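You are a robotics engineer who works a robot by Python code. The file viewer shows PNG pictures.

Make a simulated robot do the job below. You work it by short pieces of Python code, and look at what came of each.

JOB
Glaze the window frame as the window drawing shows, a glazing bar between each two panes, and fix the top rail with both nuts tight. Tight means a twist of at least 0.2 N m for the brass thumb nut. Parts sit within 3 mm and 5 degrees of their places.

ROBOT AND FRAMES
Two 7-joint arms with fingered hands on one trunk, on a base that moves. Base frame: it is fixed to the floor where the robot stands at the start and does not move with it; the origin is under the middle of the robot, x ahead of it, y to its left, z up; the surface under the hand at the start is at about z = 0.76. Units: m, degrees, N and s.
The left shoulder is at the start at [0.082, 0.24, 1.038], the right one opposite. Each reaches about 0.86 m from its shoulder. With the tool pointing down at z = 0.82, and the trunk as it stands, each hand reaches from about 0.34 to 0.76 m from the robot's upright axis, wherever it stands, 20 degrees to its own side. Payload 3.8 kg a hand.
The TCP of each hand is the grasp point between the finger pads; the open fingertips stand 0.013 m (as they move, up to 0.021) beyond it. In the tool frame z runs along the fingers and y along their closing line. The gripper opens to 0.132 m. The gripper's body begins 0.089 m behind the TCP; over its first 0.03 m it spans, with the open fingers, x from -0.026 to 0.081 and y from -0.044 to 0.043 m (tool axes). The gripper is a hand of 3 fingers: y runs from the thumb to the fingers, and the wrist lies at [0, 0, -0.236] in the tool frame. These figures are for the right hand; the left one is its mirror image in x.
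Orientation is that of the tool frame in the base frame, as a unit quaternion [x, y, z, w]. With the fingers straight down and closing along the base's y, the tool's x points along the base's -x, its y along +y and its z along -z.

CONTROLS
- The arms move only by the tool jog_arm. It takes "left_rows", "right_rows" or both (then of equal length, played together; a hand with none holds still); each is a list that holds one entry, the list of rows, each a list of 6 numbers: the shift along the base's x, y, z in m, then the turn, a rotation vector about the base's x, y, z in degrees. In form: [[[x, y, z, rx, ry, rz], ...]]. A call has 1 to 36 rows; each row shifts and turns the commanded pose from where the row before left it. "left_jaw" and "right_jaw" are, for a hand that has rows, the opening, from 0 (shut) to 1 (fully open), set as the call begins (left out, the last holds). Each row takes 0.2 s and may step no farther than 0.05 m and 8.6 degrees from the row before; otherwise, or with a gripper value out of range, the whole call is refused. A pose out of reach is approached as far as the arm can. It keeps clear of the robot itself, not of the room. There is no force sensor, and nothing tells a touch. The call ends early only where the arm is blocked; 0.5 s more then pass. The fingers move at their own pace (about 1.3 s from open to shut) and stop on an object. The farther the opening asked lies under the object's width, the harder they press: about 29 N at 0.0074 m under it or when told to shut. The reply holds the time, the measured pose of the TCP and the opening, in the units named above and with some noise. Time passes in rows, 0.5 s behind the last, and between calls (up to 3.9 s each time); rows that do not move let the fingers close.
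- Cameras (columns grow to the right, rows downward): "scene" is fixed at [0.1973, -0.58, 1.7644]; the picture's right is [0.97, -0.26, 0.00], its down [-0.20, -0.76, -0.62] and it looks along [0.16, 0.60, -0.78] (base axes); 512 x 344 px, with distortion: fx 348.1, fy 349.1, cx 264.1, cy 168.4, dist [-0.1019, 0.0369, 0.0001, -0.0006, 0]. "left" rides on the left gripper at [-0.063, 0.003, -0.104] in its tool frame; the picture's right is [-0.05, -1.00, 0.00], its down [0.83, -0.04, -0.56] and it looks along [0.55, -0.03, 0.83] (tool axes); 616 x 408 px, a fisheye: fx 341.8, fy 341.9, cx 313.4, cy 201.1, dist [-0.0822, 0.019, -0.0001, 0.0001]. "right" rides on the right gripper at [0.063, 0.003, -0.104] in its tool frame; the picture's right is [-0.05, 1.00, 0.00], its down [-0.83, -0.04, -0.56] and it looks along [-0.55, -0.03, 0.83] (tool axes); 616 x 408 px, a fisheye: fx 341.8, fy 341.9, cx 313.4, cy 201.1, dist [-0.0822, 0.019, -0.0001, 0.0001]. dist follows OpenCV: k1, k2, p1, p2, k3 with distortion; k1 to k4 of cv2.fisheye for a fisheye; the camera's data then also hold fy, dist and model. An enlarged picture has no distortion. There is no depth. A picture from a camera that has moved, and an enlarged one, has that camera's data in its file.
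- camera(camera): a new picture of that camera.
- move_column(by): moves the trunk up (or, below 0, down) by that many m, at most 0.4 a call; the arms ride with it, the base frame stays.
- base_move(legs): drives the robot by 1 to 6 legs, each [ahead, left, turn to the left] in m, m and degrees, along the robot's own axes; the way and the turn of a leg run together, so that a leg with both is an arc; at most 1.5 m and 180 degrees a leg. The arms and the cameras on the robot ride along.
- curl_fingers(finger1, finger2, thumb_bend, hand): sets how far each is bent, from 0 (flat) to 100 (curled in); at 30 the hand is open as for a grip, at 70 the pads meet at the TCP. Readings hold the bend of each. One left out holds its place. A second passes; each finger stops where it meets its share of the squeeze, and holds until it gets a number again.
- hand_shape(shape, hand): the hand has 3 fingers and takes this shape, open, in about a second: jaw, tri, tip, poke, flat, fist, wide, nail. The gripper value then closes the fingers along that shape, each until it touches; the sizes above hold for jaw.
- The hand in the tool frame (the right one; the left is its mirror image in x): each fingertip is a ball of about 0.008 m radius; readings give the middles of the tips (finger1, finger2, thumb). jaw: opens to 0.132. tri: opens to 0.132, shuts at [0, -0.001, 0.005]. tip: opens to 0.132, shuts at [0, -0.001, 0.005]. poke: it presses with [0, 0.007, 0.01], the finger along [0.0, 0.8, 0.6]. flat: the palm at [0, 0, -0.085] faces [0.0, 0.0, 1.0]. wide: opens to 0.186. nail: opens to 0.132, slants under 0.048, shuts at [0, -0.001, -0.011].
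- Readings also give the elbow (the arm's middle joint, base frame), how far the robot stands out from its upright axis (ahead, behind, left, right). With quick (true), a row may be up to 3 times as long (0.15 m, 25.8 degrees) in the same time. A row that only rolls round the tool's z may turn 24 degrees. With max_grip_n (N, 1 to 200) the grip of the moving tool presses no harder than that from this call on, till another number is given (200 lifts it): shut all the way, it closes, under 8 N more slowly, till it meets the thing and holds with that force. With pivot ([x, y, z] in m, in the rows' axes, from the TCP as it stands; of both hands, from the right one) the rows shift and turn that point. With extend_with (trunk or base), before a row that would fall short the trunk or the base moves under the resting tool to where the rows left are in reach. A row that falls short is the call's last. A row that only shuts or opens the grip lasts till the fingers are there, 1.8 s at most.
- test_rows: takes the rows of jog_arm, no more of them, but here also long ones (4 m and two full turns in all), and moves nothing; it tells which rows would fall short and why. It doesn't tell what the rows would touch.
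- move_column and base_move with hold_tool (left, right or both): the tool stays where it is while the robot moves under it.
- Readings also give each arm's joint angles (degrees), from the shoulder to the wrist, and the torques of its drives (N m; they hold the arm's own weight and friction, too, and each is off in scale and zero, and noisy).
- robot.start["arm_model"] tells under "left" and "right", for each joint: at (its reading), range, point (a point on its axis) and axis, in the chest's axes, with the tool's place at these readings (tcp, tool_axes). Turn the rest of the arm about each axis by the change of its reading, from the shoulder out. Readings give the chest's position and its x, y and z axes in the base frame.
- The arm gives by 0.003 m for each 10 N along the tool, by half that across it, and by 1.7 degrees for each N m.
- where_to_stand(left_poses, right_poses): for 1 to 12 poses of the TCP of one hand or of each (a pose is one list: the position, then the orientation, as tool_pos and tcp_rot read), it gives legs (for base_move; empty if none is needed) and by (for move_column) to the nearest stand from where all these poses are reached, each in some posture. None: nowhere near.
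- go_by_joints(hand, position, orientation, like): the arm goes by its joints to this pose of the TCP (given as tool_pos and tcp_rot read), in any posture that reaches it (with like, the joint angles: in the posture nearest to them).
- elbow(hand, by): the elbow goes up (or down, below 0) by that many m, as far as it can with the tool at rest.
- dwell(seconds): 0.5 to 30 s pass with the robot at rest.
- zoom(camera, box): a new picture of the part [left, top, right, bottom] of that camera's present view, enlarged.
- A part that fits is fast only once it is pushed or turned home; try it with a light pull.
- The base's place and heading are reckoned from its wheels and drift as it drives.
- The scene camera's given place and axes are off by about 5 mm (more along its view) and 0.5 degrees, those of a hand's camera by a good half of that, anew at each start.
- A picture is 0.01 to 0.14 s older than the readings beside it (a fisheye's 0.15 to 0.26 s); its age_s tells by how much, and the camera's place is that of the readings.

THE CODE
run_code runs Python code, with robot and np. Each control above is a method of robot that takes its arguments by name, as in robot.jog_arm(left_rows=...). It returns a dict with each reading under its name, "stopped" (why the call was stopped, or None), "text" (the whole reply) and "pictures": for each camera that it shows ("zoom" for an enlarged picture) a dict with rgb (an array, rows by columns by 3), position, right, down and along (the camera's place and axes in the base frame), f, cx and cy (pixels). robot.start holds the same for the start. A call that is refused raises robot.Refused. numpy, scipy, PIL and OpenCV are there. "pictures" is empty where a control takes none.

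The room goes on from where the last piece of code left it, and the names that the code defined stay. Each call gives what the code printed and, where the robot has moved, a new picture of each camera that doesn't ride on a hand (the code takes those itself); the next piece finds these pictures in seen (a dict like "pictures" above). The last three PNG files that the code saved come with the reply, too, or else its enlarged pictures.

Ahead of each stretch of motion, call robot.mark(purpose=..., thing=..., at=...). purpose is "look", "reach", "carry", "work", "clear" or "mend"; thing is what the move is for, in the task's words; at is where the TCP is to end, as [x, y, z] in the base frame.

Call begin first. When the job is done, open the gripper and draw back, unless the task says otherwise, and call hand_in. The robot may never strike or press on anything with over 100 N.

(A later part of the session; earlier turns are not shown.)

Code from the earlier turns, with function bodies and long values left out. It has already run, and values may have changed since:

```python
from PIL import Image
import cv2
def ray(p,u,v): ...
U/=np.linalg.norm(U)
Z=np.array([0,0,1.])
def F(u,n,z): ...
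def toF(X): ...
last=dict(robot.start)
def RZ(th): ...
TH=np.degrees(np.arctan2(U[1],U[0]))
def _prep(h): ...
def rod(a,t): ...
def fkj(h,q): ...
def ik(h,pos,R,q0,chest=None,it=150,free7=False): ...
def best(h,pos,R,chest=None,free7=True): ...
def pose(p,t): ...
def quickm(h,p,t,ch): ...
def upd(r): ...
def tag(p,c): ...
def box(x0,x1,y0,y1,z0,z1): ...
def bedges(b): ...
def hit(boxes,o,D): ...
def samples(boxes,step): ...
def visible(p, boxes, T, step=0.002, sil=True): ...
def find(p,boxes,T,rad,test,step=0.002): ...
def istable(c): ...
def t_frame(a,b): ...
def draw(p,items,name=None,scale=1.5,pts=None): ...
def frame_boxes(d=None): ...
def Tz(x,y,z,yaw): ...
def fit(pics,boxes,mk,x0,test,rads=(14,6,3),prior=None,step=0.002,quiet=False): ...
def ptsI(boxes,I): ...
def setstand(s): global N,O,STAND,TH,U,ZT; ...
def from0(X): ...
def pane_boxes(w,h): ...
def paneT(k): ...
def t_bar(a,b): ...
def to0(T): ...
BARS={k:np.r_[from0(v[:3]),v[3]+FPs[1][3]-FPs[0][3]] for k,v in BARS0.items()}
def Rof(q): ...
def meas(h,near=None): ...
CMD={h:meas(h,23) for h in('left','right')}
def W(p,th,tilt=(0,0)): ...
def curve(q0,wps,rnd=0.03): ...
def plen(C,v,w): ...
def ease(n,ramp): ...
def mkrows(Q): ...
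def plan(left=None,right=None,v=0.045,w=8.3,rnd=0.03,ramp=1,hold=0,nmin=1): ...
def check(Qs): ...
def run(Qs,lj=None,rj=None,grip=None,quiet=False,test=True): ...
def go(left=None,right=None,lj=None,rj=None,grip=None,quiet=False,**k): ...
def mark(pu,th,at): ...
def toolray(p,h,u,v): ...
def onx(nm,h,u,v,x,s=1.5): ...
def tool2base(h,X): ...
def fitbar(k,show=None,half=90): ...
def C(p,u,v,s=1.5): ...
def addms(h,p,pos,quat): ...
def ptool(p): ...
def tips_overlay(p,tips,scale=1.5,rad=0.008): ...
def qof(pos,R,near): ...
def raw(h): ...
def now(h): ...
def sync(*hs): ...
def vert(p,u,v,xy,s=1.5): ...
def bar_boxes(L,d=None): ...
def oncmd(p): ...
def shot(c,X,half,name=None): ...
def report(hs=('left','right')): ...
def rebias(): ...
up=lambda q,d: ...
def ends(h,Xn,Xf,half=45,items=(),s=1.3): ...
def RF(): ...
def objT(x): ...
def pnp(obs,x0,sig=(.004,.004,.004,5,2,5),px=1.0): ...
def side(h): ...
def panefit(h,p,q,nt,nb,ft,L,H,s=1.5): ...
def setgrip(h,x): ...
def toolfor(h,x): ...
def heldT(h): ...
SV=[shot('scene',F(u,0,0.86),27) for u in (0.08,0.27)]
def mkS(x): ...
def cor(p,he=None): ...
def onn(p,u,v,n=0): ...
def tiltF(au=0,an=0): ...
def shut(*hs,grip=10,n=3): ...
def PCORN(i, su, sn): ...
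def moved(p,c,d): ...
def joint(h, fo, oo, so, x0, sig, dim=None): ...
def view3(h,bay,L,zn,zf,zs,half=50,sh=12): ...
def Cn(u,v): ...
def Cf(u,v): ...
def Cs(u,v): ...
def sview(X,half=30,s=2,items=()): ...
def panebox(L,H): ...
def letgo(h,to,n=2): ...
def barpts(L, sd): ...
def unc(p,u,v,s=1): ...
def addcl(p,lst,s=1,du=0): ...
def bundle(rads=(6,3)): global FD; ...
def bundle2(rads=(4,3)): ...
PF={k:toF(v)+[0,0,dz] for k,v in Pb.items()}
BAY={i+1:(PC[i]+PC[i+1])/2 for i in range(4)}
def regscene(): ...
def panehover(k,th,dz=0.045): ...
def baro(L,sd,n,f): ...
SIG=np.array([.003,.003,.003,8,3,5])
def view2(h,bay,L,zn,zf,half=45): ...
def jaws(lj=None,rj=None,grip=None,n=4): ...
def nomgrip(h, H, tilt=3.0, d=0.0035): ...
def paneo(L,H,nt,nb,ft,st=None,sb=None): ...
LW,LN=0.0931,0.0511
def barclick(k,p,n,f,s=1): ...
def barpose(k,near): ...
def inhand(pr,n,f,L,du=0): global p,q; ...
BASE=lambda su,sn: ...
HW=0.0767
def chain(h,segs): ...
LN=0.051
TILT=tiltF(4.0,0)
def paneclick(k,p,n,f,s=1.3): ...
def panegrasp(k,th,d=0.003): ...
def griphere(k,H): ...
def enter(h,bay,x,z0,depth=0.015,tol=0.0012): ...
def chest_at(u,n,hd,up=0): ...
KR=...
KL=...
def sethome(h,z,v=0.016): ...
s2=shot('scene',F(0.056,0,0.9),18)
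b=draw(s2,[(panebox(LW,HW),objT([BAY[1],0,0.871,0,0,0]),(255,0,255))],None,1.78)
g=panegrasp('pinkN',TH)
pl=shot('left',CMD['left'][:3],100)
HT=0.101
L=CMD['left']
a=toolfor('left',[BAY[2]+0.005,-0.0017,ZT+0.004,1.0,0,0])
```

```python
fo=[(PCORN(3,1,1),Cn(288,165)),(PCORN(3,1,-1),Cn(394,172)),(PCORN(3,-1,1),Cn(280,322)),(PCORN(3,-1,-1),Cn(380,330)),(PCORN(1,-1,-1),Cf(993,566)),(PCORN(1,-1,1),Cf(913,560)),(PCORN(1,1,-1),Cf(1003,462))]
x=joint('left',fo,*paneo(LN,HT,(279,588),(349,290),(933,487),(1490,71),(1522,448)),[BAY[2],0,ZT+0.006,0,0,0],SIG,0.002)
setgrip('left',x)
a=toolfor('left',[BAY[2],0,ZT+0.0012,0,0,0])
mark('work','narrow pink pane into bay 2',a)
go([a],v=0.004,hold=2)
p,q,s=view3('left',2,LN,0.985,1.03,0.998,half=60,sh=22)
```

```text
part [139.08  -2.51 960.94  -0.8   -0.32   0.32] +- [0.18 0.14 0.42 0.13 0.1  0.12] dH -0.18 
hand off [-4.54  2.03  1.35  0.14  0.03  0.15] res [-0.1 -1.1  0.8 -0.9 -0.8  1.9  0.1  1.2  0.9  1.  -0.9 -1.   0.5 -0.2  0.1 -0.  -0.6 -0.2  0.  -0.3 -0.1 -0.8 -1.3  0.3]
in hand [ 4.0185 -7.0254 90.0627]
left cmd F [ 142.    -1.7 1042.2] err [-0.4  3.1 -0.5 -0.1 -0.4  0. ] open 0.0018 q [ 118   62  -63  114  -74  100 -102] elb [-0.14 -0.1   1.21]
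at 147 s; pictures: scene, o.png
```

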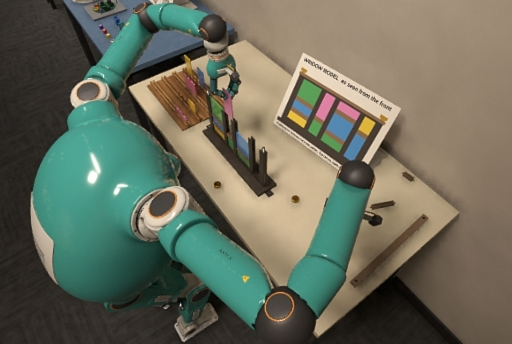

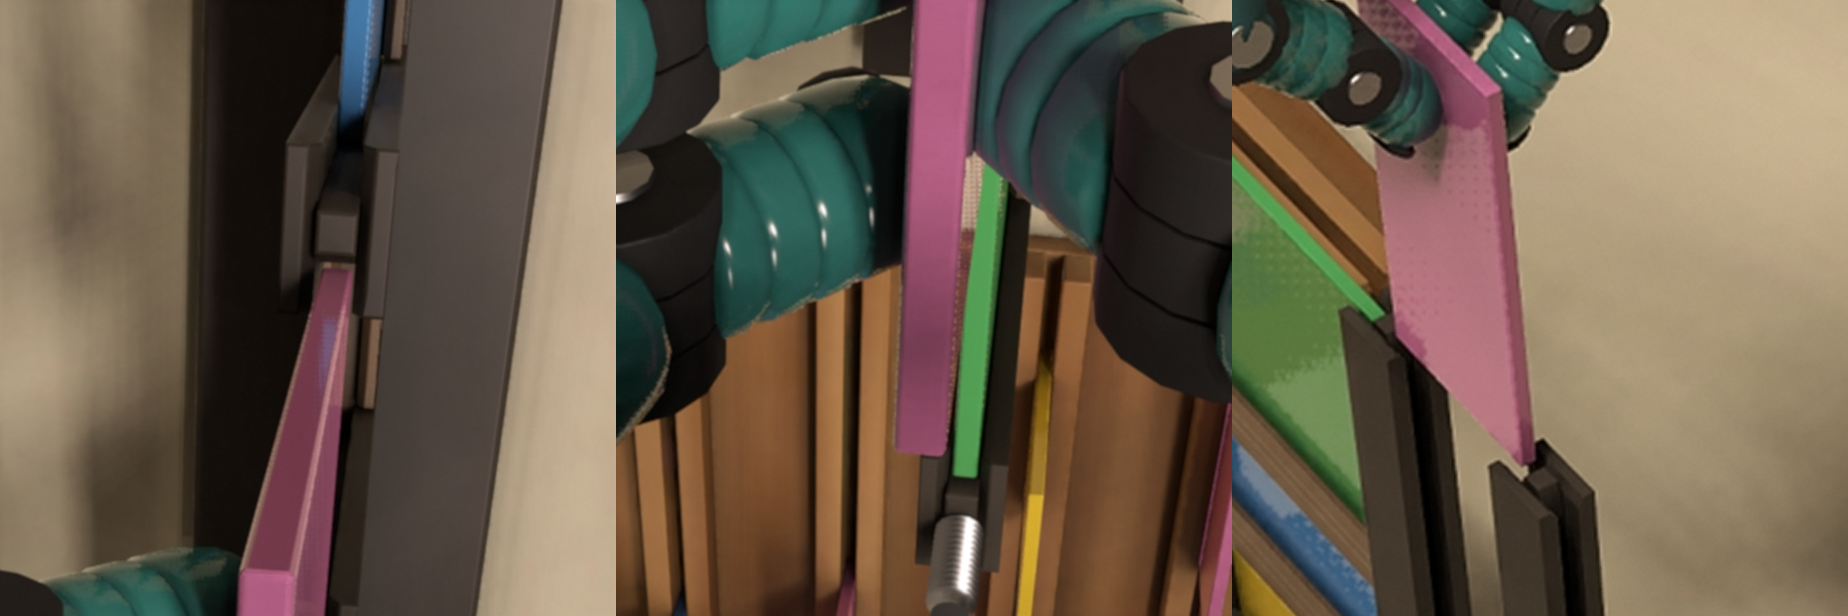

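```python
fo=[(PCORN(3,1,1),Cn(286,146)),(PCORN(3,1,-1),Cn(398,153)),(PCORN(3,-1,1),Cn(278,312)),(PCORN(3,-1,-1),Cn(383,319)),(PCORN(1,-1,-1),Cf(999,572)),(PCORN(1,-1,1),Cf(916,565)),(PCORN(1,1,-1),Cf(1009,464))]
x=joint('left',fo,*paneo(LN,HT,(268,571),(336,268),(920,454),(1494,95),(1528,462)),[BAY[2],0,ZT+0.002,0,0,0],SIG,0.0005)
enter('left',2,x,ZT,0.02)
s=sview(F(0.145,0,0.975),20,1.6,[(panebox(LN,HT),heldT('left'),(0,255,0))])
```

```text
part [138.38  -0.22 952.46  -0.05  -0.45  -0.38] +- [0.16 0.14 0.35 0.13 0.1  0.12] dH -0.6 
hand off [-4.53  1.97  1.3   0.14  0.04 -0.13] res [-0.5 -1.   0.5 -1.4 -0.8  1.5  0.6  1.5  0.4 -0.1 -0.5 -1.6 -0.2  1.5  0.1 -0.3  0.1  0.6  0.  -0.1 -0.5 -1.6  0.9  1.1]
in hand [ 3.142  -7.18   89.4767]
left cmd F [ 141.1   -1.5 1020.4] err [-1.8  3.3 -0.2 -0.2 -0.2 -0. ] open 0.0018 q [ 116   62  -64  116  -77   98 -101] elb [-0.14 -0.1   1.2 ]
at 149 s; pictures: scene, o.png
```

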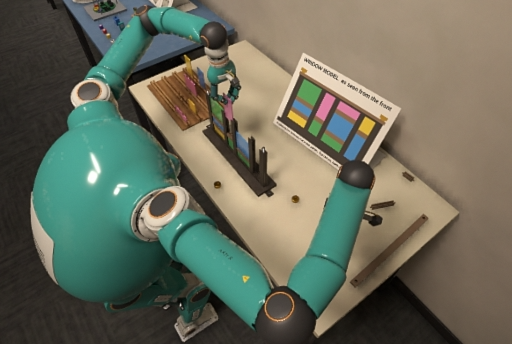

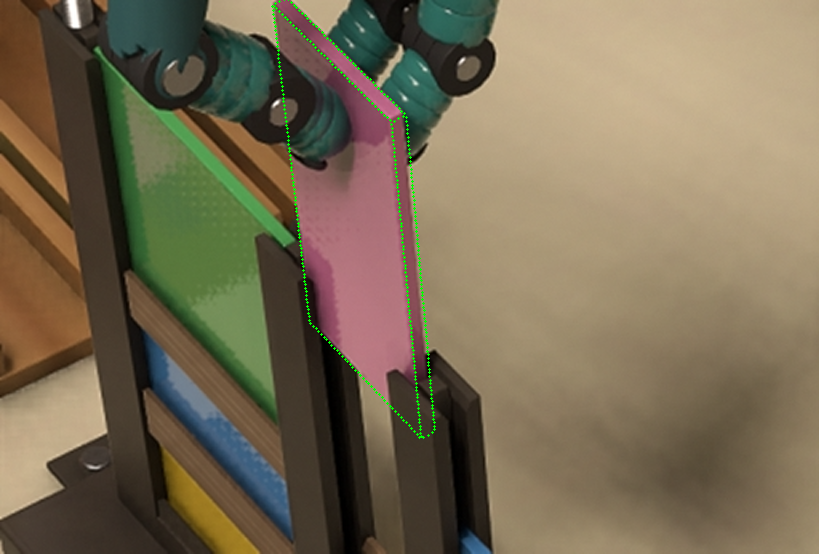

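```python
zb=toF(heldT('left')[1])[2];c=CMD['left'].copy()
run(chain('left',[([up(c,0.876-zb)],dict(v=0.016)),([up(c,0.8495-zb)],dict(v=0.006,ramp=0))]))
assert abs(now('left')[2]-CMD['left'][2])<0.004
mark('clear','narrow pink pane in bay 2',CMD['left'])
jaws(lj=0.014,n=2)
PF['blueN']=np.array([-0.2485,0.0935,0.863])
L=CMD['left'];a=W(F(*PF['blueN'])+0.032*Z,TH,TILT)
mark('reach','narrow blue pane',a)
go([up(L,0.065),W(up(a,0.1)[:3],TH,TILT),a],rnd=0.03,ramp=2,hold=1)
pl=shot('left',F(*PF['blueN']),100)
s2=shot('scene',F(0.137,0,0.9),18);b=draw(s2,[(panebox(LN,HT),objT([BAY[2],0,0.848,0,0,0]),(0,255,0))],None,1.78)
Image.fromarray(np.hstack([pl['rgb'],b[:616]])).save('o.png')
```

```text
left cmd F [141.1  -1.5 939.2] err [-0.3  3.1  0.  -0.4 -0.3 -0.1] open 0.0017 q [109  61 -69 120 -86  90 -99] elb [-0.15 -0.1   1.17]
open 0.0146 0.028
left cmd F [-248.5   93.5  895. ] err [-0.6  3.5 -1.3 -0.2  0.1 -0. ] open 0.0147 q [  84   89  -61   78  -84   83 -172] elb [-0.27 -0.22  1.14]
at 156 s; pictures: scene, o.png
```

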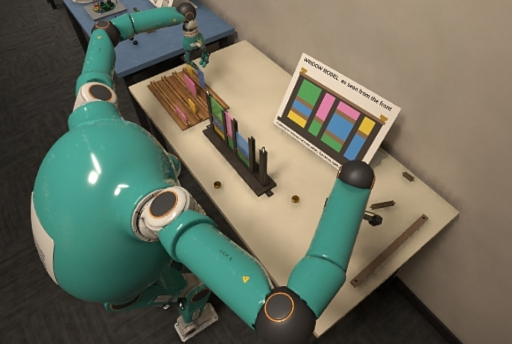

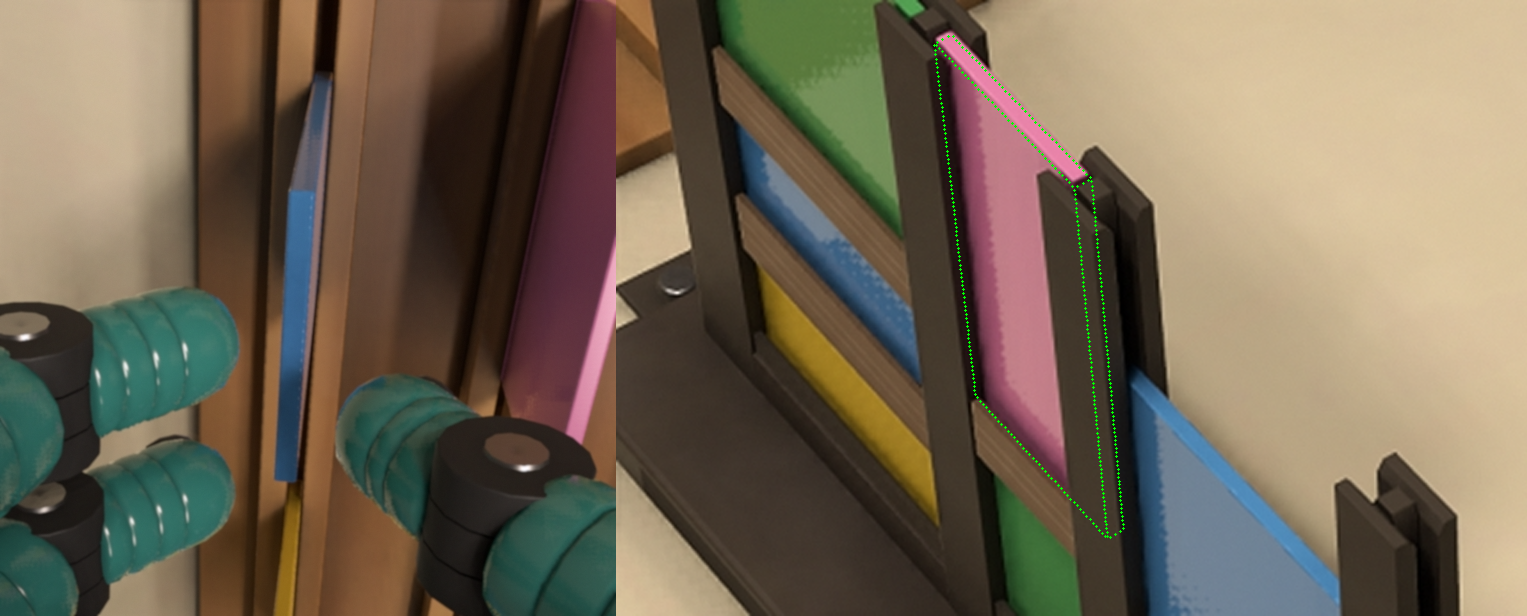

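```python
paneclick('blueN',pl,(300,191),(286,481),1)
g=panegrasp('blueN',TH,0.002)
go([up(g,0.02),g],v=0.015,rnd=0.005,hold=1)
pl=shot('left',CMD['left'][:3],100)
Image.fromarray(draw(pl,[(pane_boxes(LN,0.1),paneT('blueN'),(255,255,255))],None,1)).save('o.png')
```

```text
blueN [-247.6   93.9  861.9] len 50.8 moved [ 0.9  0.4 -1.1]
left cmd F [-247.6   95.2  860. ] err [-2.3  2.5 -1.2 -0.2 -0.1  0.3] open 0.0147 q [  80   87  -62   77  -85   80 -172] elb [-0.27 -0.22  1.13]
at 157 s; pictures: scene, o.png
```

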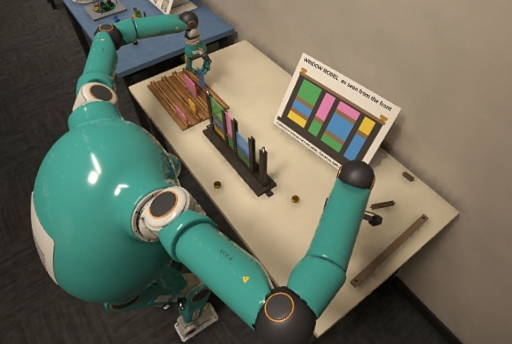

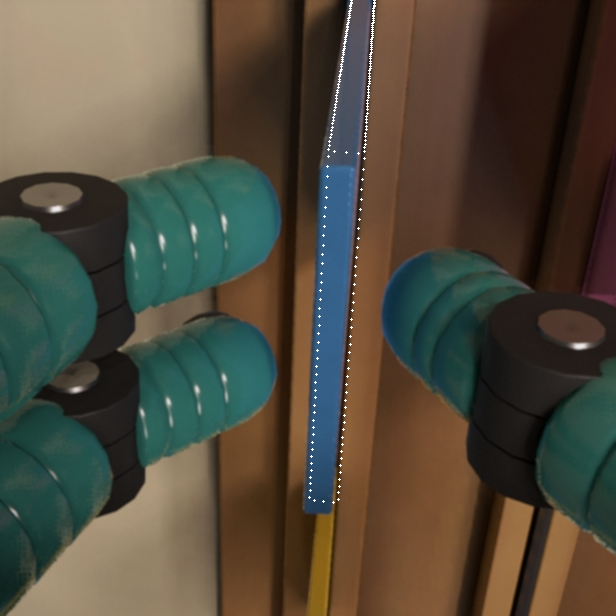

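```python
def centring(p,n,f,L):
    t,R=ptool(p);zs=np.arange(-0.008,0.004,0.0001);out=[]
    for z in zs:
        X=[]
        for uv in(n,f):
            o,d=ray(*C(p,*uv,1));o=R.inv().apply(o-t);d=R.inv().apply(d);X.append(o+d*(z-o[2])/d[2])
        out.append((abs(np.linalg.norm(X[0]-X[1])-L),(X[0]+X[1])/2))
    return min(out,key=lambda a:a[0])[1]*1000
print(centring(pl,(337,166),(318,513),LN))
```

```text
[ 1.3086 -0.38   -3.    ]
at 157 s; pictures: none, as the robot has not moved
```

```python
g=CMD['left'].copy();g[:3]-=0.0011*U
go([g],v=0.004,quiet=True)
jaws(lj=0,grip=25,n=3);assert last['left_opening']<0.004
PF['blueN']+=[-0.0013,0.0008,0.001]
griphere('blueN',HT)
L=CMD['left'];a=toolfor('left',[BAY[4]+0.004,-0.0005,ZT+0.002,1.3,0,0])
mark('carry','narrow blue pane to bay 4',a)
go([up(L,0.14),W(F(-0.08,0.08,1.085),TH,TILT),W(F(0.15,0.04,1.088),TH,TILT),up(a,0.038),a],rnd=0.035,ramp=2,hold=2)
p,q,s=view3('left',4,LN,0.985,1.035,1.0,half=62,sh=23)
```

```text
open 0.0 0.028
in hand [ 0.2    -6.8258 97.8474]
left cmd F [ 303.7   -2.2 1050.8] err [-2.4  3.  -1.8 -0.1 -0.1  0.1] open 0.0 q [129  36 -70  95 -75  97 -93] elb [ 0.01 -0.06  1.24]
at 164 s; pictures: scene, o.png
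```

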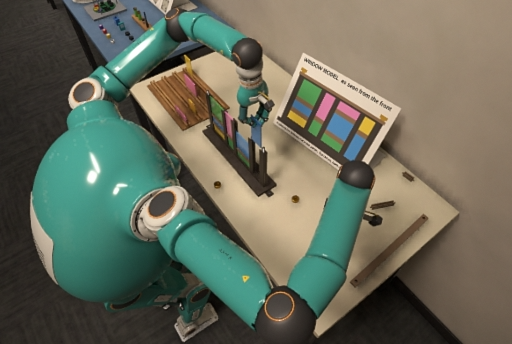

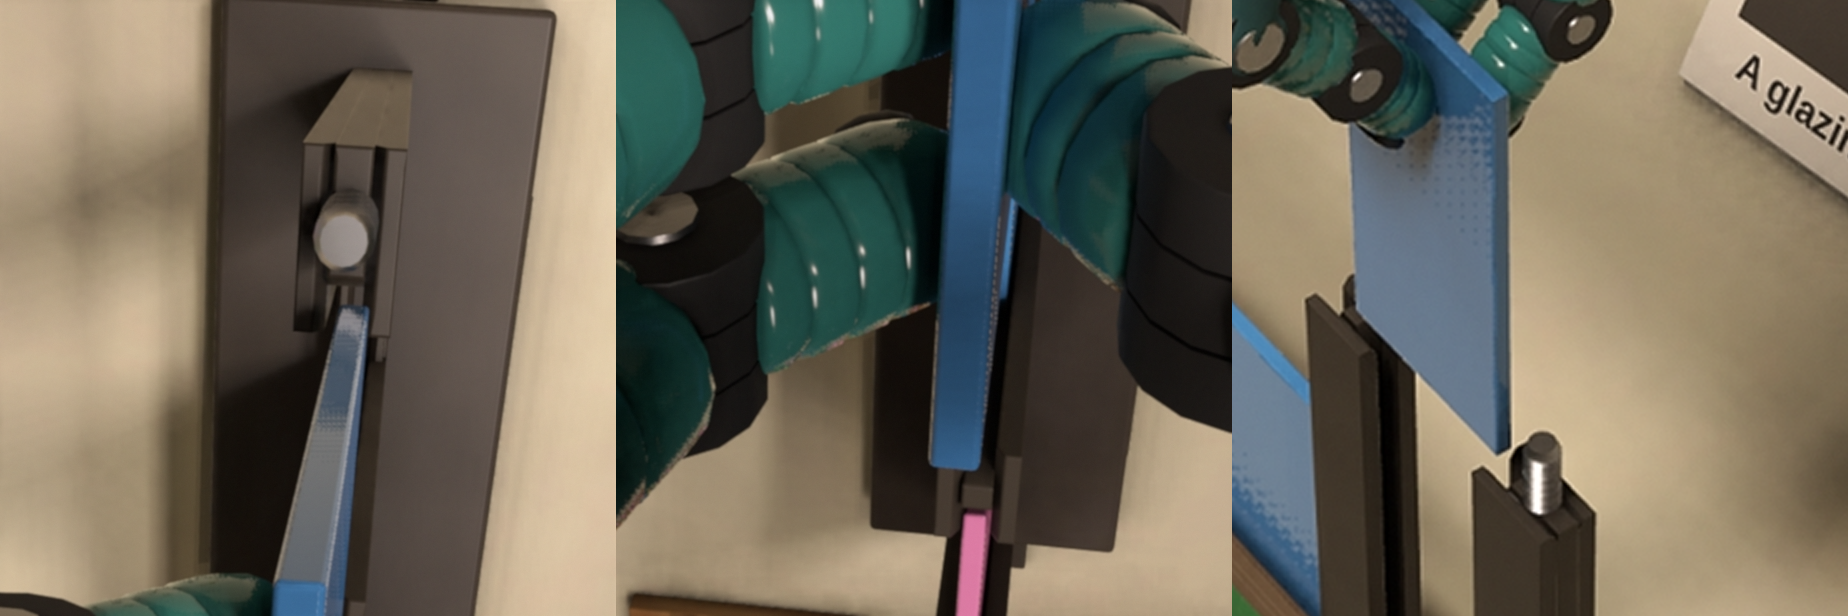

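```python
fo=[(PCORN(5,1,1),Cn(303,144)),(PCORN(5,1,-1),Cn(407,149)),(PCORN(5,-1,1),Cn(293,331)),(PCORN(5,-1,-1),Cn(390,337)),(PCORN(3,-1,-1),Cf(1016,545)),(PCORN(3,1,-1),Cf(1021,458)),(PCORN(3,-1,1),Cf(934,536))]
x=joint('left',fo,*paneo(LN,HT,(299,581),(355,307),(954,468),(1501,102),(1504,449)),[BAY[4],0,ZT+0.006,0,0,0],SIG,0.001)
setgrip('left',x)
a=toolfor('left',[BAY[4],0,ZT+0.0012,0,0,0])
mark('work','narrow blue pane into bay 4',a)
go([a],v=0.004,hold=2)
p,q,s=view3('left',4,LN,0.985,1.03,0.998,half=62,sh=23)
```

```text
part [299.3   -1.85 958.96   0.1   -0.16  -0.26] +- [0.18 0.15 0.44 0.13 0.11 0.13] dH -1.12 
hand off [-5.28  0.89  0.56  0.31 -0.22 -0.04] res [-0.7 -1.8 -0.  -0.  -0.6  0.2 -0.1  1.1 -1.5 -0.4  1.3  0.4  0.3  0.4  0.5  0.1  0.2  1.   0.  -0.5  1.1 -1.8  1.3  1. ]
in hand [ 4.4026 -7.6249 91.4981]
left cmd F [ 304.2   -0.2 1043.7] err [-1.7  3.8  0.5  0.1 -0.4 -0.1] open 0.0 q [128  35 -70  95 -75  96 -92] elb [ 0.01 -0.06  1.24]
at 165 s; pictures: scene, o.png
```

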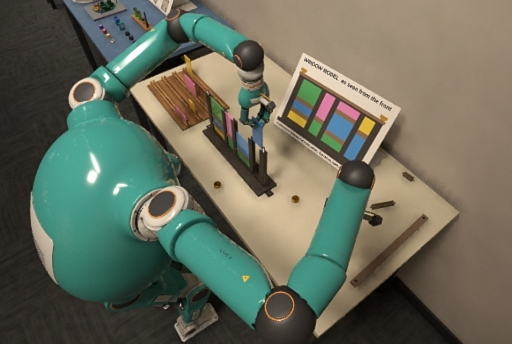

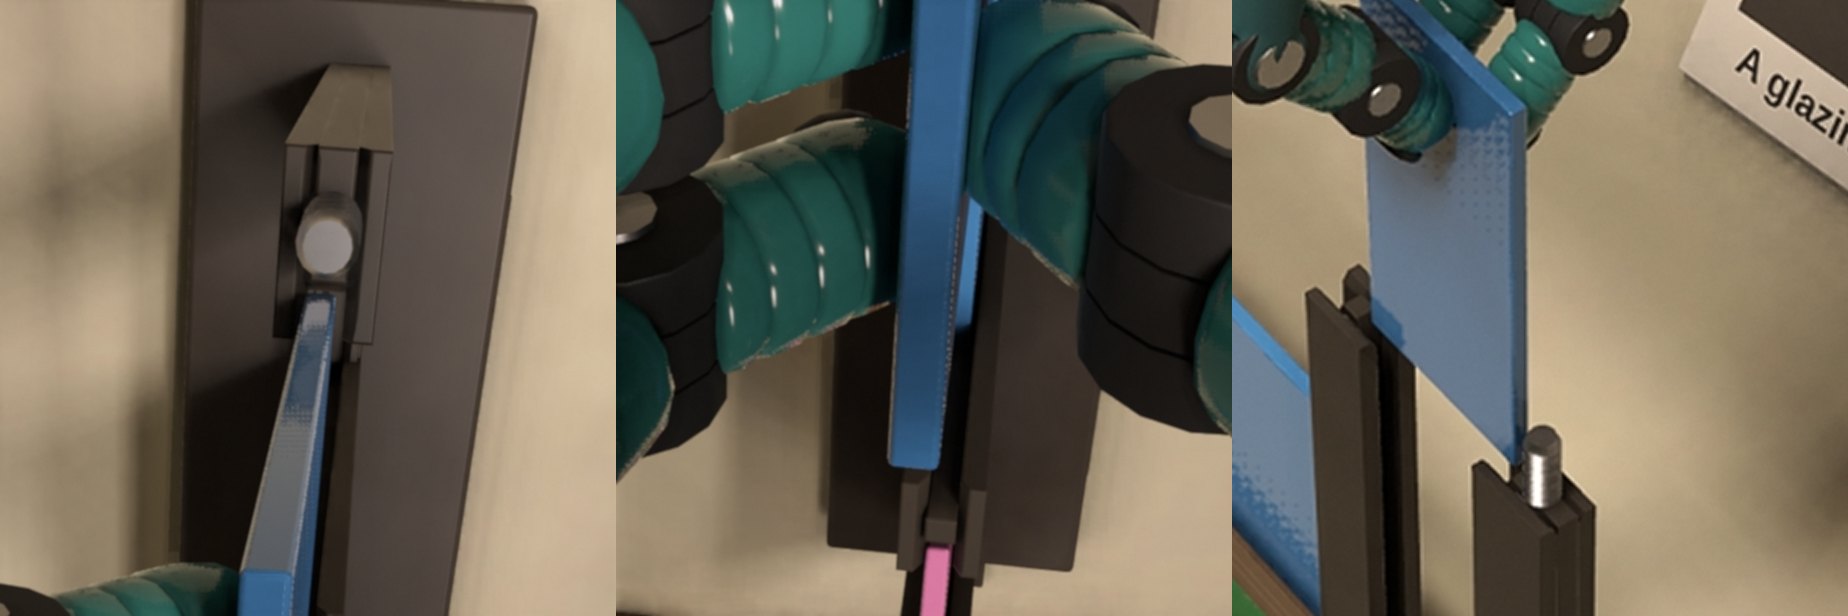

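```python
fo=[(PCORN(5,1,1),Cn(285,145)),(PCORN(5,1,-1),Cn(392,151)),(PCORN(5,-1,1),Cn(273,337)),(PCORN(5,-1,-1),Cn(373,344)),(PCORN(3,-1,-1),Cf(980,577)),(PCORN(3,1,-1),Cf(985,489)),(PCORN(3,-1,1),Cf(896,569))]
x=joint('left',fo,*paneo(LN,HT-0.0008,(267,571),(320,293),(913,468),(1518,114),(1520,460)),[BAY[4],0,ZT+0.002,0,0,0],SIG,0.0005)
```

```text
part [300.6    0.8  952.82   0.02  -0.42   0.04] +- [0.17 0.15 0.37 0.13 0.1  0.13] dH -0.34 
hand off [-4.98  1.67  1.15  0.28  0.07 -0.05] res [-0.2 -1.3  0.7  0.5 -0.8  0.2 -0.5  1.  -2.  -0.2  2.   1.3  0.3 -0.7  0.1 -0.3 -0.1  0.5  0.  -0.2 -0.4 -1.5  0.3  0.8]
at 165 s; pictures: none, as the robot has not moved
```

```python
enter('left',4,x,ZT+0.0005,0.02,0.0014)
s=sview(F(0.305,0,0.975),20,1.6,[(panebox(LN,HT),heldT('left'),(255,0,255))])
```

```text
in hand [ 3.2973 -6.7532 90.6518]
left cmd F [ 303.1   -1.  1022.1] err [-0.9  3.8 -0.5  0.1 -0.3 -0. ] open 0.0 q [126  35 -72  97 -77  94 -91] elb [ 0.   -0.06  1.23]
at 166 s; pictures: scene, o.png
```

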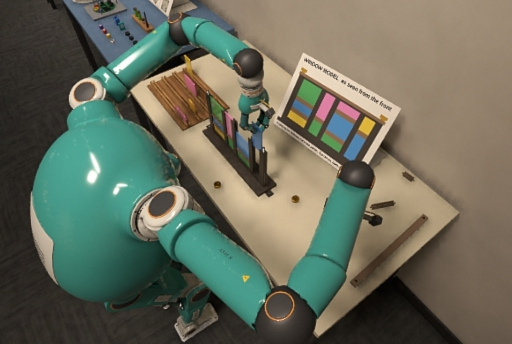

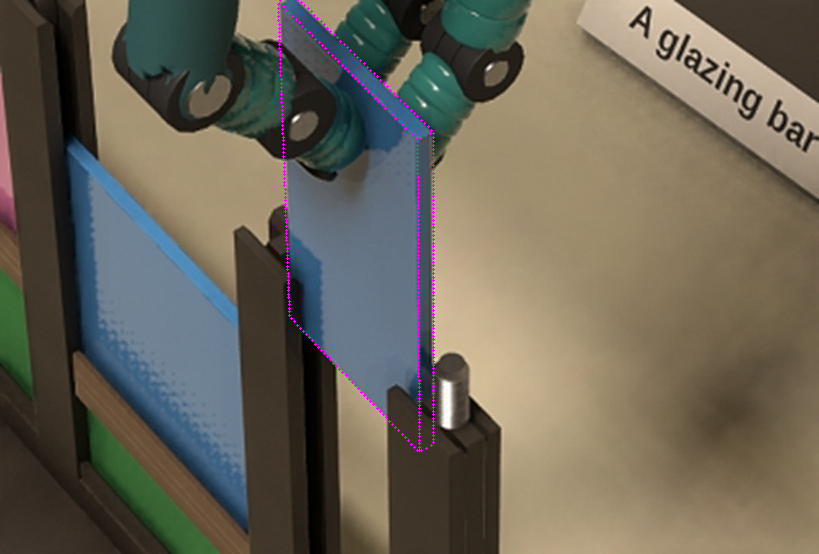

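```python
c=CMD['left'].copy();at=lambda z:np.r_[c[:2],z,c[3:]]
run(chain('left',[([at(0.966)],dict(v=0.016)),([at(0.945)],dict(v=0.006,ramp=0))]))
assert abs(now('left')[2]-CMD['left'][2])<0.003
go([at(0.882)],v=0.014)
assert abs(now('left')[2]-CMD['left'][2])<0.003
mark('clear','narrow blue pane in bay 4',CMD['left'])
jaws(lj=0.014,n=3)
s=sview(F(0.3,0,0.85),20,1.6,[(panebox(LN,HT-0.0008),objT([BAY[4],0,0.784,0,0,0]),(255,0,255))])
```

```text
left cmd F [303.1  -1.  945. ] err [-1.   2.3 -0.2  0.1 -0.2 -0.1] open 0.0 q [120  34 -76 101 -85  88 -89] elb [ 0.   -0.04  1.18]
left cmd F [303.1  -1.  882. ] err [-0.3  2.5 -0.2  0.1 -0.2  0. ] open 0.0 q [114  32 -80 102 -91  84 -87] elb [ 0.   -0.04  1.15]
open 0.0151 0.028
at 171 s; pictures: scene, o.png
```

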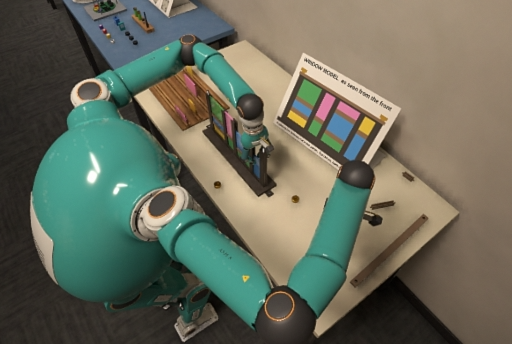

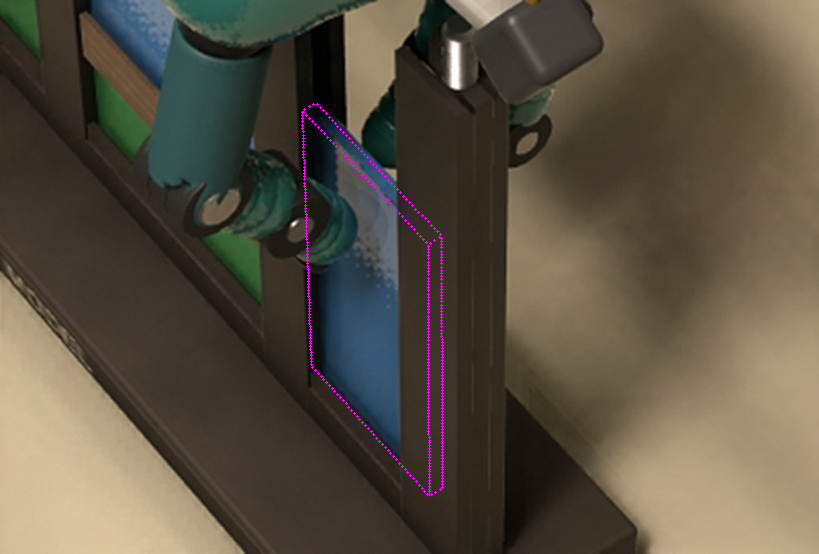

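```python
qF=W(BARS['F'][:3]+0.008*Z,BARS['F'][3]-180,tiltF(8,0))
for u0,n0,hd in [(0.46,-0.345,33),(0.49,-0.345,33),(0.50,-0.34,30),(0.52,-0.34,33)]:
    ch=chest_at(u0,n0,hd,0.06);print(u0,n0,hd)
    for q0 in ([110,70,-100,60,-80,70,-160],[100,50,-70,60,-80,70,-160]):
        q,e,m,el=ik('right',qF[:3],Rof(qF),q0,ch,14,True);print('   F',np.round(q),round(e,4),np.round(toF(el),2))
    KR['b3']=(F(.2185,0,.91),TH);KR['b4']=(F(.3,0,.98),TH);KR['railp']=(F(.1675,0,.99),TH);KL['nut2']=KR['nut2'];KL['sR']=KR['sR']
    print('  ',{k:quickm('right',*v,ch) for k,v in KR.items()},{k:quickm('left',*v,ch) for k,v in KL.items()})
sw=shot('scene',F(0.6,0.46,0.77),40);draw(sw,[],'o',2)
```

```text
0.46 -0.345 33
   F [  94.   76.  -99.   54.  -70.   59. -159.] 0.0 [0.71 0.16 1.12]
   F [  83.   76.  -77.   54.  -83.   66. -157.] 0.0 [0.72 0.15 1.09]
   {'C': 46, 'F': 29, 'b3': 26, 'b4': 22, 'b4d': 22, 'rail': 26, 'railp': 22, 'nut2': 10, 'sR': 17} {'pinkS': 34, 'yelN': 31, 'b3': 18, 'b4': 18, 'nut1': 11, 'sL': 18, 'nut2': 23, 'sR': 25}
0.49 -0.345 33
   F [  95.   73.  -99.   53.  -71.   60. -156.] 0.0 [0.73 0.16 1.12]
   F [  85.   73.  -77.   53.  -84.   67. -154.] 0.0 [0.74 0.16 1.09]
   {'C': 45, 'F': 28, 'b3': 26, 'b4': 22, 'b4d': 28, 'rail': 27, 'railp': 21, 'nut2': 13, 'sR': 19} {'pinkS': 34, 'yelN': 31, 'b3': 18, 'b4': 17, 'nut1': 12, 'sL': 18, 'nut2': 28, 'sR': 24}
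0.5 -0.34 30
   F [  97.   68.  -98.   51.  -72.   61. -155.] 0.0 [0.73 0.16 1.11]
   F [  88.   68.  -77.   51.  -86.   68. -154.] 0.0 [0.74 0.16 1.08]
   {'C': 47, 'F': 21, 'b3': 26, 'b4': 22, 'b4d': 32, 'rail': 27, 'railp': 21, 'nut2': 16, 'sR': 20} {'pinkS': 35, 'yelN': 32, 'b3': 17, 'b4': 17, 'nut1': 8, 'sL': 18, 'nut2': 33, 'sR': 24}
0.52 -0.34 33
   F [  97.   71.  -99.   54.  -73.   60. -152.] 0.0 [0.74 0.17 1.12]
   F [  86.   71.  -78.   54.  -86.   67. -150.] 0.0 [0.75 0.16 1.09]
   {'C': 45, 'F': 31, 'b3': 26, 'b4': 22, 'b4d': 34, 'rail': 24, 'railp': 21, 'nut2': 16, 'sR': 20} {'pinkS': 34, 'yelN': 31, 'b3': 17, 'b4': 17, 'nut1': 11, 'sL': 18, 'nut2': 33, 'sR': 24}
at 171 s; pictures: o.png
```

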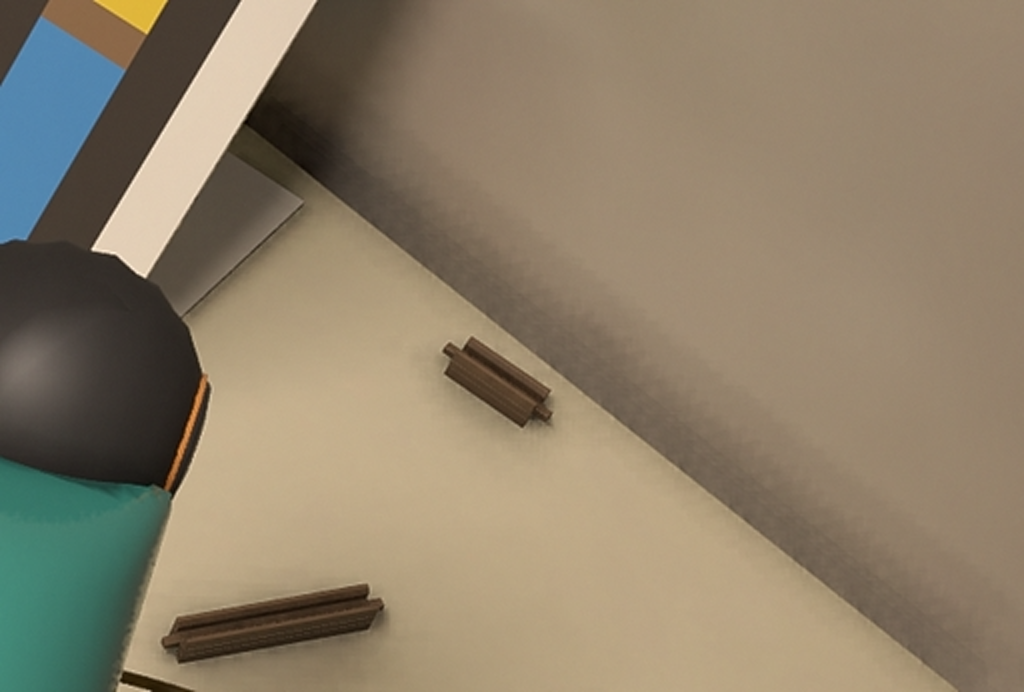

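```python
g=globals()
np.set_printoptions(precision=4,suppress=True,linewidth=160)
for k in ['FPs','FP','FD','PF','BARS','BL','CMD','ERR','SC','SIG','STUD','ZB','BD','CAMT','TILT','PANES','GRIP']:
    print(k,g[k])
print(len(SV),[ (v.get('cam'),v.get('stand'),v['rgb'].shape) for v in SV])
print({k:v for k,v in last.items()})
```

```text
208],
       [ 0.0108, -0.9988,  0.0472],
       [-0.0203, -0.0474, -0.9987]]), array([-0.0002, -0.0006,  0.0081]))}
2 [('scene', None, (346, 512, 3)), ('scene', None, (346, 512, 3))]
{'stopped': None, 'text': "time: 171.4\nleft_tool_pos: [0.3758, 0.136, 0.8816]\nleft_tcp_rot: [0.56, 0.827, 0.034, 0.025]\nleft_opening: 0.0151\nleft_shape: jaw\nleft_bend: [66.0, 66.0, 65.0]\nleft_fingertips: [[-0.0119, 0.0151, 0.0055], [0.0124, 0.014, 0.0048], [-0.0006, -0.0158, 0.0041]]\nleft_joint angles: [114.0, 32.1, -80.1, 101.6, -91.3, 83.9, -87.3]\nleft_joint torques: [19.83, 2.63, 5.97, -0.8, -0.08, -0.08, -0.1]\nleft_elbow: [0.23, 0.3975, 1.1477]\nright_tool_pos: [0.486, -0.2292, 0.9769]\nright_tcp_rot: [0.953, -0.302, 0.001, -0.002]\nright_opening: 0.028\nright_shape: jaw\nright_bend: [62.0, 62.0, 62.0]\nright_fingertips: [[0.0115, 0.0212, 0.0057], [-0.0114, 0.021, 0.0054], [0.0, -0.0217, 0.0042]]\nright_joint angles: [125.7, 113.2, -97.7, 116.4, -74.3, 88.8, -3.9]\nright_joint torques: [3.77, -1.65, 6.08, -3.11, 0.0, 0.02, -0.01]\nright_elbow: [0.2777, -0.4439, 1.2111]\nleft joints allow a turn about the tool's z of: [80.0, -260.0]\ntrunk travel left (down, up): [-0.41, 0.072]\nrobot x, y, heading: [-0.0363, 0.0126, 23.2]\nstands out: [0.482, 0.28, 0.318, 0.618]\nchest position: [-0.0121, 0.0255, 1.1129]\nchest axes: [[0.8494, 0.3666, -0.3796], [-0.3962, 0.9181, 0.0], [0.3485, 0.1504, 0.9252]]", 'time': 171.4, 'left_tool_pos': [0.3758, 0.136, 0.8816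], 'left_tcp_rot': [0.56, 0.827, 0.034, 0.025], 'left_opening': 0.0151, 'left_shape': 'jaw', 'left_bend': [66.0, 66.0, 65.0], 'left_fingertips': [[-0.0119, 0.0151, 0.0055], [0.0124, 0.014, 0.0048], [-0.0006, -0.0158, 0.0041]], 'left_joint angles': [114.0, 32.1, -80.1, 101.6, -91.3, 83.9, -87.3], 'left_joint torques': [19.83, 2.63, 5.97, -0.8, -0.08, -0.08, -0.1], 'left_elbow': [0.23, 0.3975, 1.1477], 'right_tool_pos': [0.486, -0.2292, 0.9769], 'right_tcp_rot': [0.953, -0.302, 0.001, -0.002], 'right_opening': 0.028, 'right_shape': 'jaw', 'right_bend': [62.0, 62.0, 62.0], 'right_fingertips': [[0.0115, 0.0212, 0.0057], [-0.0114, 0.021, 0.0054], [0.0, -0.0217, 0.0042]], 'right_joint angles': [125.7, 113.2, -97.7, 116.4, -74.3, 88.8, -3.9], 'right_joint torques': [3.77, -1.65, 6.08, -3.11, 0.0, 0.02, -0.01], 'right_elbow': [0.2777, -0.4439, 1.2111], 'trunk travel left (down, up)': [-0.41, 0.072], 'robot x, y, heading': [-0.0363, 0.0126, 23.2], 'stands out': [0.482, 0.28, 0.318, 0.618], 'chest position': [-0.0121, 0.0255, 1.1129], 'chest axes': [[0.8494, 0.3666, -0.3796], [-0.3962, 0.9181, 0.0], [0.3485, 0.1504, 0.9252]], 'pictures': {'scene': {'position': array([ 0.1973, -0.58  ,  1.7644]), 'right': array([ 0.9656, -0.2599,  0.    ]), 'down': array([-0.2035, -0.756 , -0.6221]), 'along': array([ 0.1617,  0.6007, -0.7829]), 'f': 348.1, 'cx': 264.1, 'cy': 168.4, 'fy': 349.1, 'dist': array([-0.1019,  0.0369,  0.0001, -0.0006,  0.    ]), 'model': 'radial', 'age_s': 0.042, 'rgb': array([[[ 49,  45,  41],
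        [ 51,  46,  41],
        [ 53,  49,  44],
        ...,
        [156, 138, 116],
        [156, 138, 116],
        [155, 137, 115]],

       [[ 55,  51,  47],
        [ 56,  51,  47],
        [ 54,  50,  45],
        ...,
        [157, 138, 117],
        [156, 138, 117],
        [155, 137, 116]],

       [[ 54,  50,  45],
        [ 53,  49,  44],
        [ 53,  50,  44],
        ...,
        [157, 138, 118],
        [156, 137, 117],
        [155, 136, 116]],

       ...,

       [[ 39,  36,  31],
        [ 40,  37,  32],
        [ 45,  41,  36],
        ...,
        [ 98,  86,  71],
        [ 98,  86,  71],
        [100,  88,  73]],

       [[ 37,  33,  29],
        [ 40,  36,  32],
        [ 44,  39,  34],
        ...,
        [ 98,  86,  72],
        [ 97,  85,  71],
        [100,  88,  73]],

       [[ 36,  32,  27],
        [ 41,  37,  32],
        [ 43,  38,  33],
        ...,
        [ 98,  86,  71],
        [ 98,  86,  72],
        [ 98,  86,  72]]], shape=(344, 512, 3), dtype=uint8)}, 'right': {'position': array([0.2406, 0.0339, 1.3024]), 'right': array([0.0524, 0.9986, 0.0007]), 'down': array([ 0.8304, -0.044 ,  0.5556]), 'along': array([ 0.5548, -0.0285, -0.8315]), 'f': 341.8, 'cx': 313.4, 'cy': 201.1, 'fy': 341.9, 'dist': array([-0.0822,  0.019 , -0.0001,  0.0001]), 'model': 'fisheye', 'age_s': 0.167, 'rgb': array([[[0, 0, 0],
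        [0, 0, 0],
        [0, 1, 0],
        ...,
        [0, 0, 0],
        [0, 0, 0],
        [1, 1, 0]],

       [[0, 1, 0],
        [0, 2, 1],
        [0, 1, 0],
        ...,
        [2, 1, 0],
        [1, 0, 0],
        [2, 1, 0]],

       [[0, 0, 0],
        [0, 0, 0],
        [0, 0, 0],
        ...,
        [0, 0, 0],
        [1, 0, 0],
        [1, 0, 0]],

       ...,

       [[1, 1, 1],
        [0, 0, 0],
        [1, 2, 1],
        ...,
        [0, 0, 0],
        [0, 0, 0],
        [0, 0, 0]],

       [[1, 1, 1],
        [0, 0, 0],
        [0, 1, 1],
        ...,
        [0, 0, 0],
        [1, 0, 1],
        [0, 0, 0]],

       [[0, 1, 1],
        [0, 0, 0],
        [0, 0, 1],
        ...,
        [0, 0, 0],
        [2, 0, 1],
        [1, 0, 1]]], shape=(408, 616, 3), dtype=uint8)}, 'left': {'position': array([0.3567, 0.3302, 1.2572]), 'right': array([ 0.0519, -0.9986,  0.0001]), 'down': array([-0.8309, -0.0432,  0.5548]), 'along': array([-0.554 , -0.0289, -0.832 ]), 'f': 341.8, 'cx': 313.4, 'cy': 201.1, 'fy': 341.9, 'dist': array([-0.0822,  0.019 , -0.0001,  0.0001]), 'model': 'fisheye', 'age_s': 0.233, 'rgb': array([[[1, 1, 2],
        [1, 1, 0],
        [1, 0, 0],
        ...,
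        [0, 0, 1],
        [0, 0, 0],
        [0, 0, 0]],

       [[0, 0, 0],
        [0, 0, 0],
        [0, 0, 0],
        ...,
        [0, 0, 1],
        [0, 0, 1],
        [1, 1, 1]],

       [[0, 2, 1],
        [0, 1, 0],
        [0, 0, 0],
        ...,
        [1, 1, 1],
        [0, 0, 0],
        [0, 0, 0]],

       ...,

       [[0, 0, 0],
        [0, 1, 0],
        [0, 0, 0],
        ...,
        [0, 1, 0],
        [0, 0, 0],
        [0, 0, 0]],

       [[1, 0, 1],
        [0, 1, 1],
        [0, 1, 1],
        ...,
        [0, 0, 0],
        [0, 0, 0],
        [1, 0, 0]],

       [[1, 0, 1],
        [0, 0, 0],
        [1, 2, 1],
        ...,
        [0, 1, 0],
        [0, 0, 0],
        [0, 0, 0]]], shape=(408, 616, 3), dtype=uint8)}}, 'arm_model': {'left': {'at': [53.75, 129.35, 20.41, 106.58, -36.83, 115.13, -46.56], 'range': [[-66.0, 170.0], [-23.0, 147.0], [-147.0, 147.0], [2.0, 144.0], [-164.0, 164.0], [-115.0, 115.0], [-172.0, 172.0]], 'point': [[0.02, 0.1739, 0.0], [0.0365, 0.2404, 0.008], [0.007, 0.3196, 0.055], [-0.0529, 0.4925, 0.1905], [-0.024, 0.453, 0.2774], [0.0505, 0.3271, 0.4172], [0.0772, 0.3271, 0.3691]], 'axis': [[0.0, -0.9553, -0.2955], [0.5913, -0.2383, 0.7704], [0.3042, -0.8189, -0.4868], [0.9062, 0.4063, -0.1172], [-0.3683, 0.6222, -0.6908], [0.6008, 0.7263, 0.3339], [-0.486, 0.0003, 0.874]], 'slides': [False, False, False, False, False, False, False], 'tcp': [0.1654, 0.327, 0.2106], 'tool_axes': [[-0.874, -0.0003, -0.486], [-0.0001, 1.0, -0.0004], [0.486, -0.0003, -0.874]]}, 'right': {'at': [158.6, 37.58, -58.62, 84.57, -47.22, 115.16, -170.14], 'range': [[-66.0, 170.0], [-23.0, 147.0], [-147.0, 147.0], [2.0, 144.0], [-164.0, 164.0], [-115.0, 115.0], [-172.0, 172.0]], 'point': [[0.02, -0.1739, 0.0], [0.0274, -0.2313, 0.0376], [0.0605, -0.2385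, 0.1282], [0.1266, -0.2287, 0.3458], [0.1051, -0.1486, 0.4011], [0.0359, 0.0318, 0.4613], [0.0626, 0.0319, 0.4132]], 'axis': [[0.0, -0.9553, 0.2955], [0.931, -0.1078, -0.3486], [0.3421, -0.075, 0.9367], [-0.8611, -0.4241, 0.2805], [-0.3422, 0.8914, 0.2973], [-0.8609, -0.1706, -0.4794], [0.4864, 0.0011, -0.8738]], 'slides': [False, False, False, False, False, False, False], 'tcp': [0.1508, 0.0321, 0.2548], 'tool_axes': [[-0.8738, 0.0006, -0.4864], [0.0, 1.0, 0.0013], [0.4864, 0.0011, -0.8738]]}}, "left joints allow a turn about the tool's z of": [80.0, -260.0], "right joints allow a turn about the tool's z of": [170.0, -160.0]}
at 171 s; pictures: none, as the robot has not moved
```

```python
for k in ['FPs','FP','FD','PF','BARS','BL','CMD','SC','SIG','STUD','ZB','BD','CAMT','TILT','PANES','HE','PC','PW']:
    print(k,g[k])
print(len(SV))
p=robot.camera(camera='scene')['pictures']['scene']
Image.fromarray(cv2.resize(p['rgb'],None,fx=2.5,fy=2.5,interpolation=cv2.INTER_CUBIC)).save('o.png')
```

```text
FPs {0: array([  0.2711,   0.411 ,   0.9507, -69.0506]), 1: array([  0.2664,   0.416 ,   0.9507, -68.5033])}
FP [  0.2705   0.4099   0.9488 -69.0459]
FD [ 0.102   0.06    0.007   0.01    0.004   0.028   0.0115  0.04   -0.18  ]
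PF {'yelS': array([-0.368 , -0.0693,  0.8049]), 'greenS': array([-0.2515, -0.0699,  0.8049]), 'pinkS': array([-0.1365, -0.0697,  0.8049]), 'yelN': array([-0.137 , -0.0145,  0.8249]), 'blueS': array([-0.2476, -0.016 ,  0.8033]), 'greenN': array([-0.3655, -0.0135,  0.8249]), 'greenW': array([-0.1327,  0.0386,  0.8407]), 'pinkW': array([-0.2529,  0.0409,  0.8414]), 'blueW': array([-0.3656,  0.0401,  0.8414]), 'pinkN': array([-0.1336,  0.0937,  0.8628]), 'blueN': array([-0.2489,  0.0947,  0.8629]), 'yelT': array([-0.366 ,  0.096 ,  0.8644])}
BARS {'A': array([ 0.2926,  0.0341,  0.7655, 87.412 ]), 'B': array([ 0.5018, -0.0958,  0.7669, 26.5629]), 'C': array([ 0.7622, -0.0761,  0.7669, -3.488 ]), 'F': array([  0.9096,   0.0087,   0.7669, 118.5635]), 'D': array([  0.5696,   0.0963,   0.7671, 137.949 ]), 'E': array([  0.4749,   0.1101,   0.7679, -63.2269])}
BL {'A': 0.0931, 'B': 0.0931, 'C': 0.0931, 'D': 0.0931, 'E': 0.0511, 'F': 0.0511}
CMD {'left': array([  0.3765,   0.1336,   0.882 , -68.2479,   1.9667,  -4.4959]), 'right': array([   0.4877,   -0.2277,    0.98  , -215.    ,    0.    ,    0.    ])}
SC [array([[ 1.    , -0.0028, -0.0012],
       [ 0.0028,  1.    ,  0.0074],
       [ 0.0012, -0.0074,  1.    ]]), array([ 0.0105, -0.0068, -0.0077])]
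SIG [0.003 0.003 0.003 8.    3.    5.   ]
STUD {'L': array([0., 0., 0.]), 'R': array([0.335, 0.   , 0.   ])}
ZB 0.7668533338478539
BD [0.006 0.008 0.002 0.002 0.006 0.   ]
CAMT {'left': array([-0.063,  0.003, -0.104]), 'right': array([ 0.063,  0.003, -0.104])}
TILT [ 1.4658 -3.7218]
PANES {'yelS': (-0.372, -0.0705, 0.8035, 0.0931, 0.04), 'greenS': (-0.254, -0.0705, 0.8035, 0.0931, 0.04), 'pinkS': (-0.1375, -0.0705, 0.8035, 0.0931, 0.04), 'yelN': (-0.138, -0.0153, 0.8235, 0.051, 0.06), 'blueS': (-0.254, -0.0153, 0.8035, 0.0931, 0.04), 'greenN': (-0.372, -0.0153, 0.8235, 0.051, 0.06), 'greenW': (-0.138, 0.04, 0.84, 0.0931, 0.077), 'pinkW': (-0.254, 0.04, 0.84, 0.0931, 0.077), 'blueW': (-0.372, 0.04, 0.84, 0.0931, 0.077), 'pinkN': (-0.139, 0.095, 0.863, 0.051, 0.1), 'blueN': (-0.254, 0.095, 0.863, 0.051, 0.1), 'yelT': (-0.372, 0.095, 0.863, 0.051, 0.1)}
HE {'left': array([-0.0005, -0.0004, -0.0004,  0.0042, -0.001 , -0.0008]), 'right': array([ 0.0024, -0.0002,  0.0001,  0.0021, -0.0021,  0.0021])}
PC [0.0055 0.1075 0.1675 0.2695 0.3295]
PW 0.01
2
at 171 s; pictures: o.png
```

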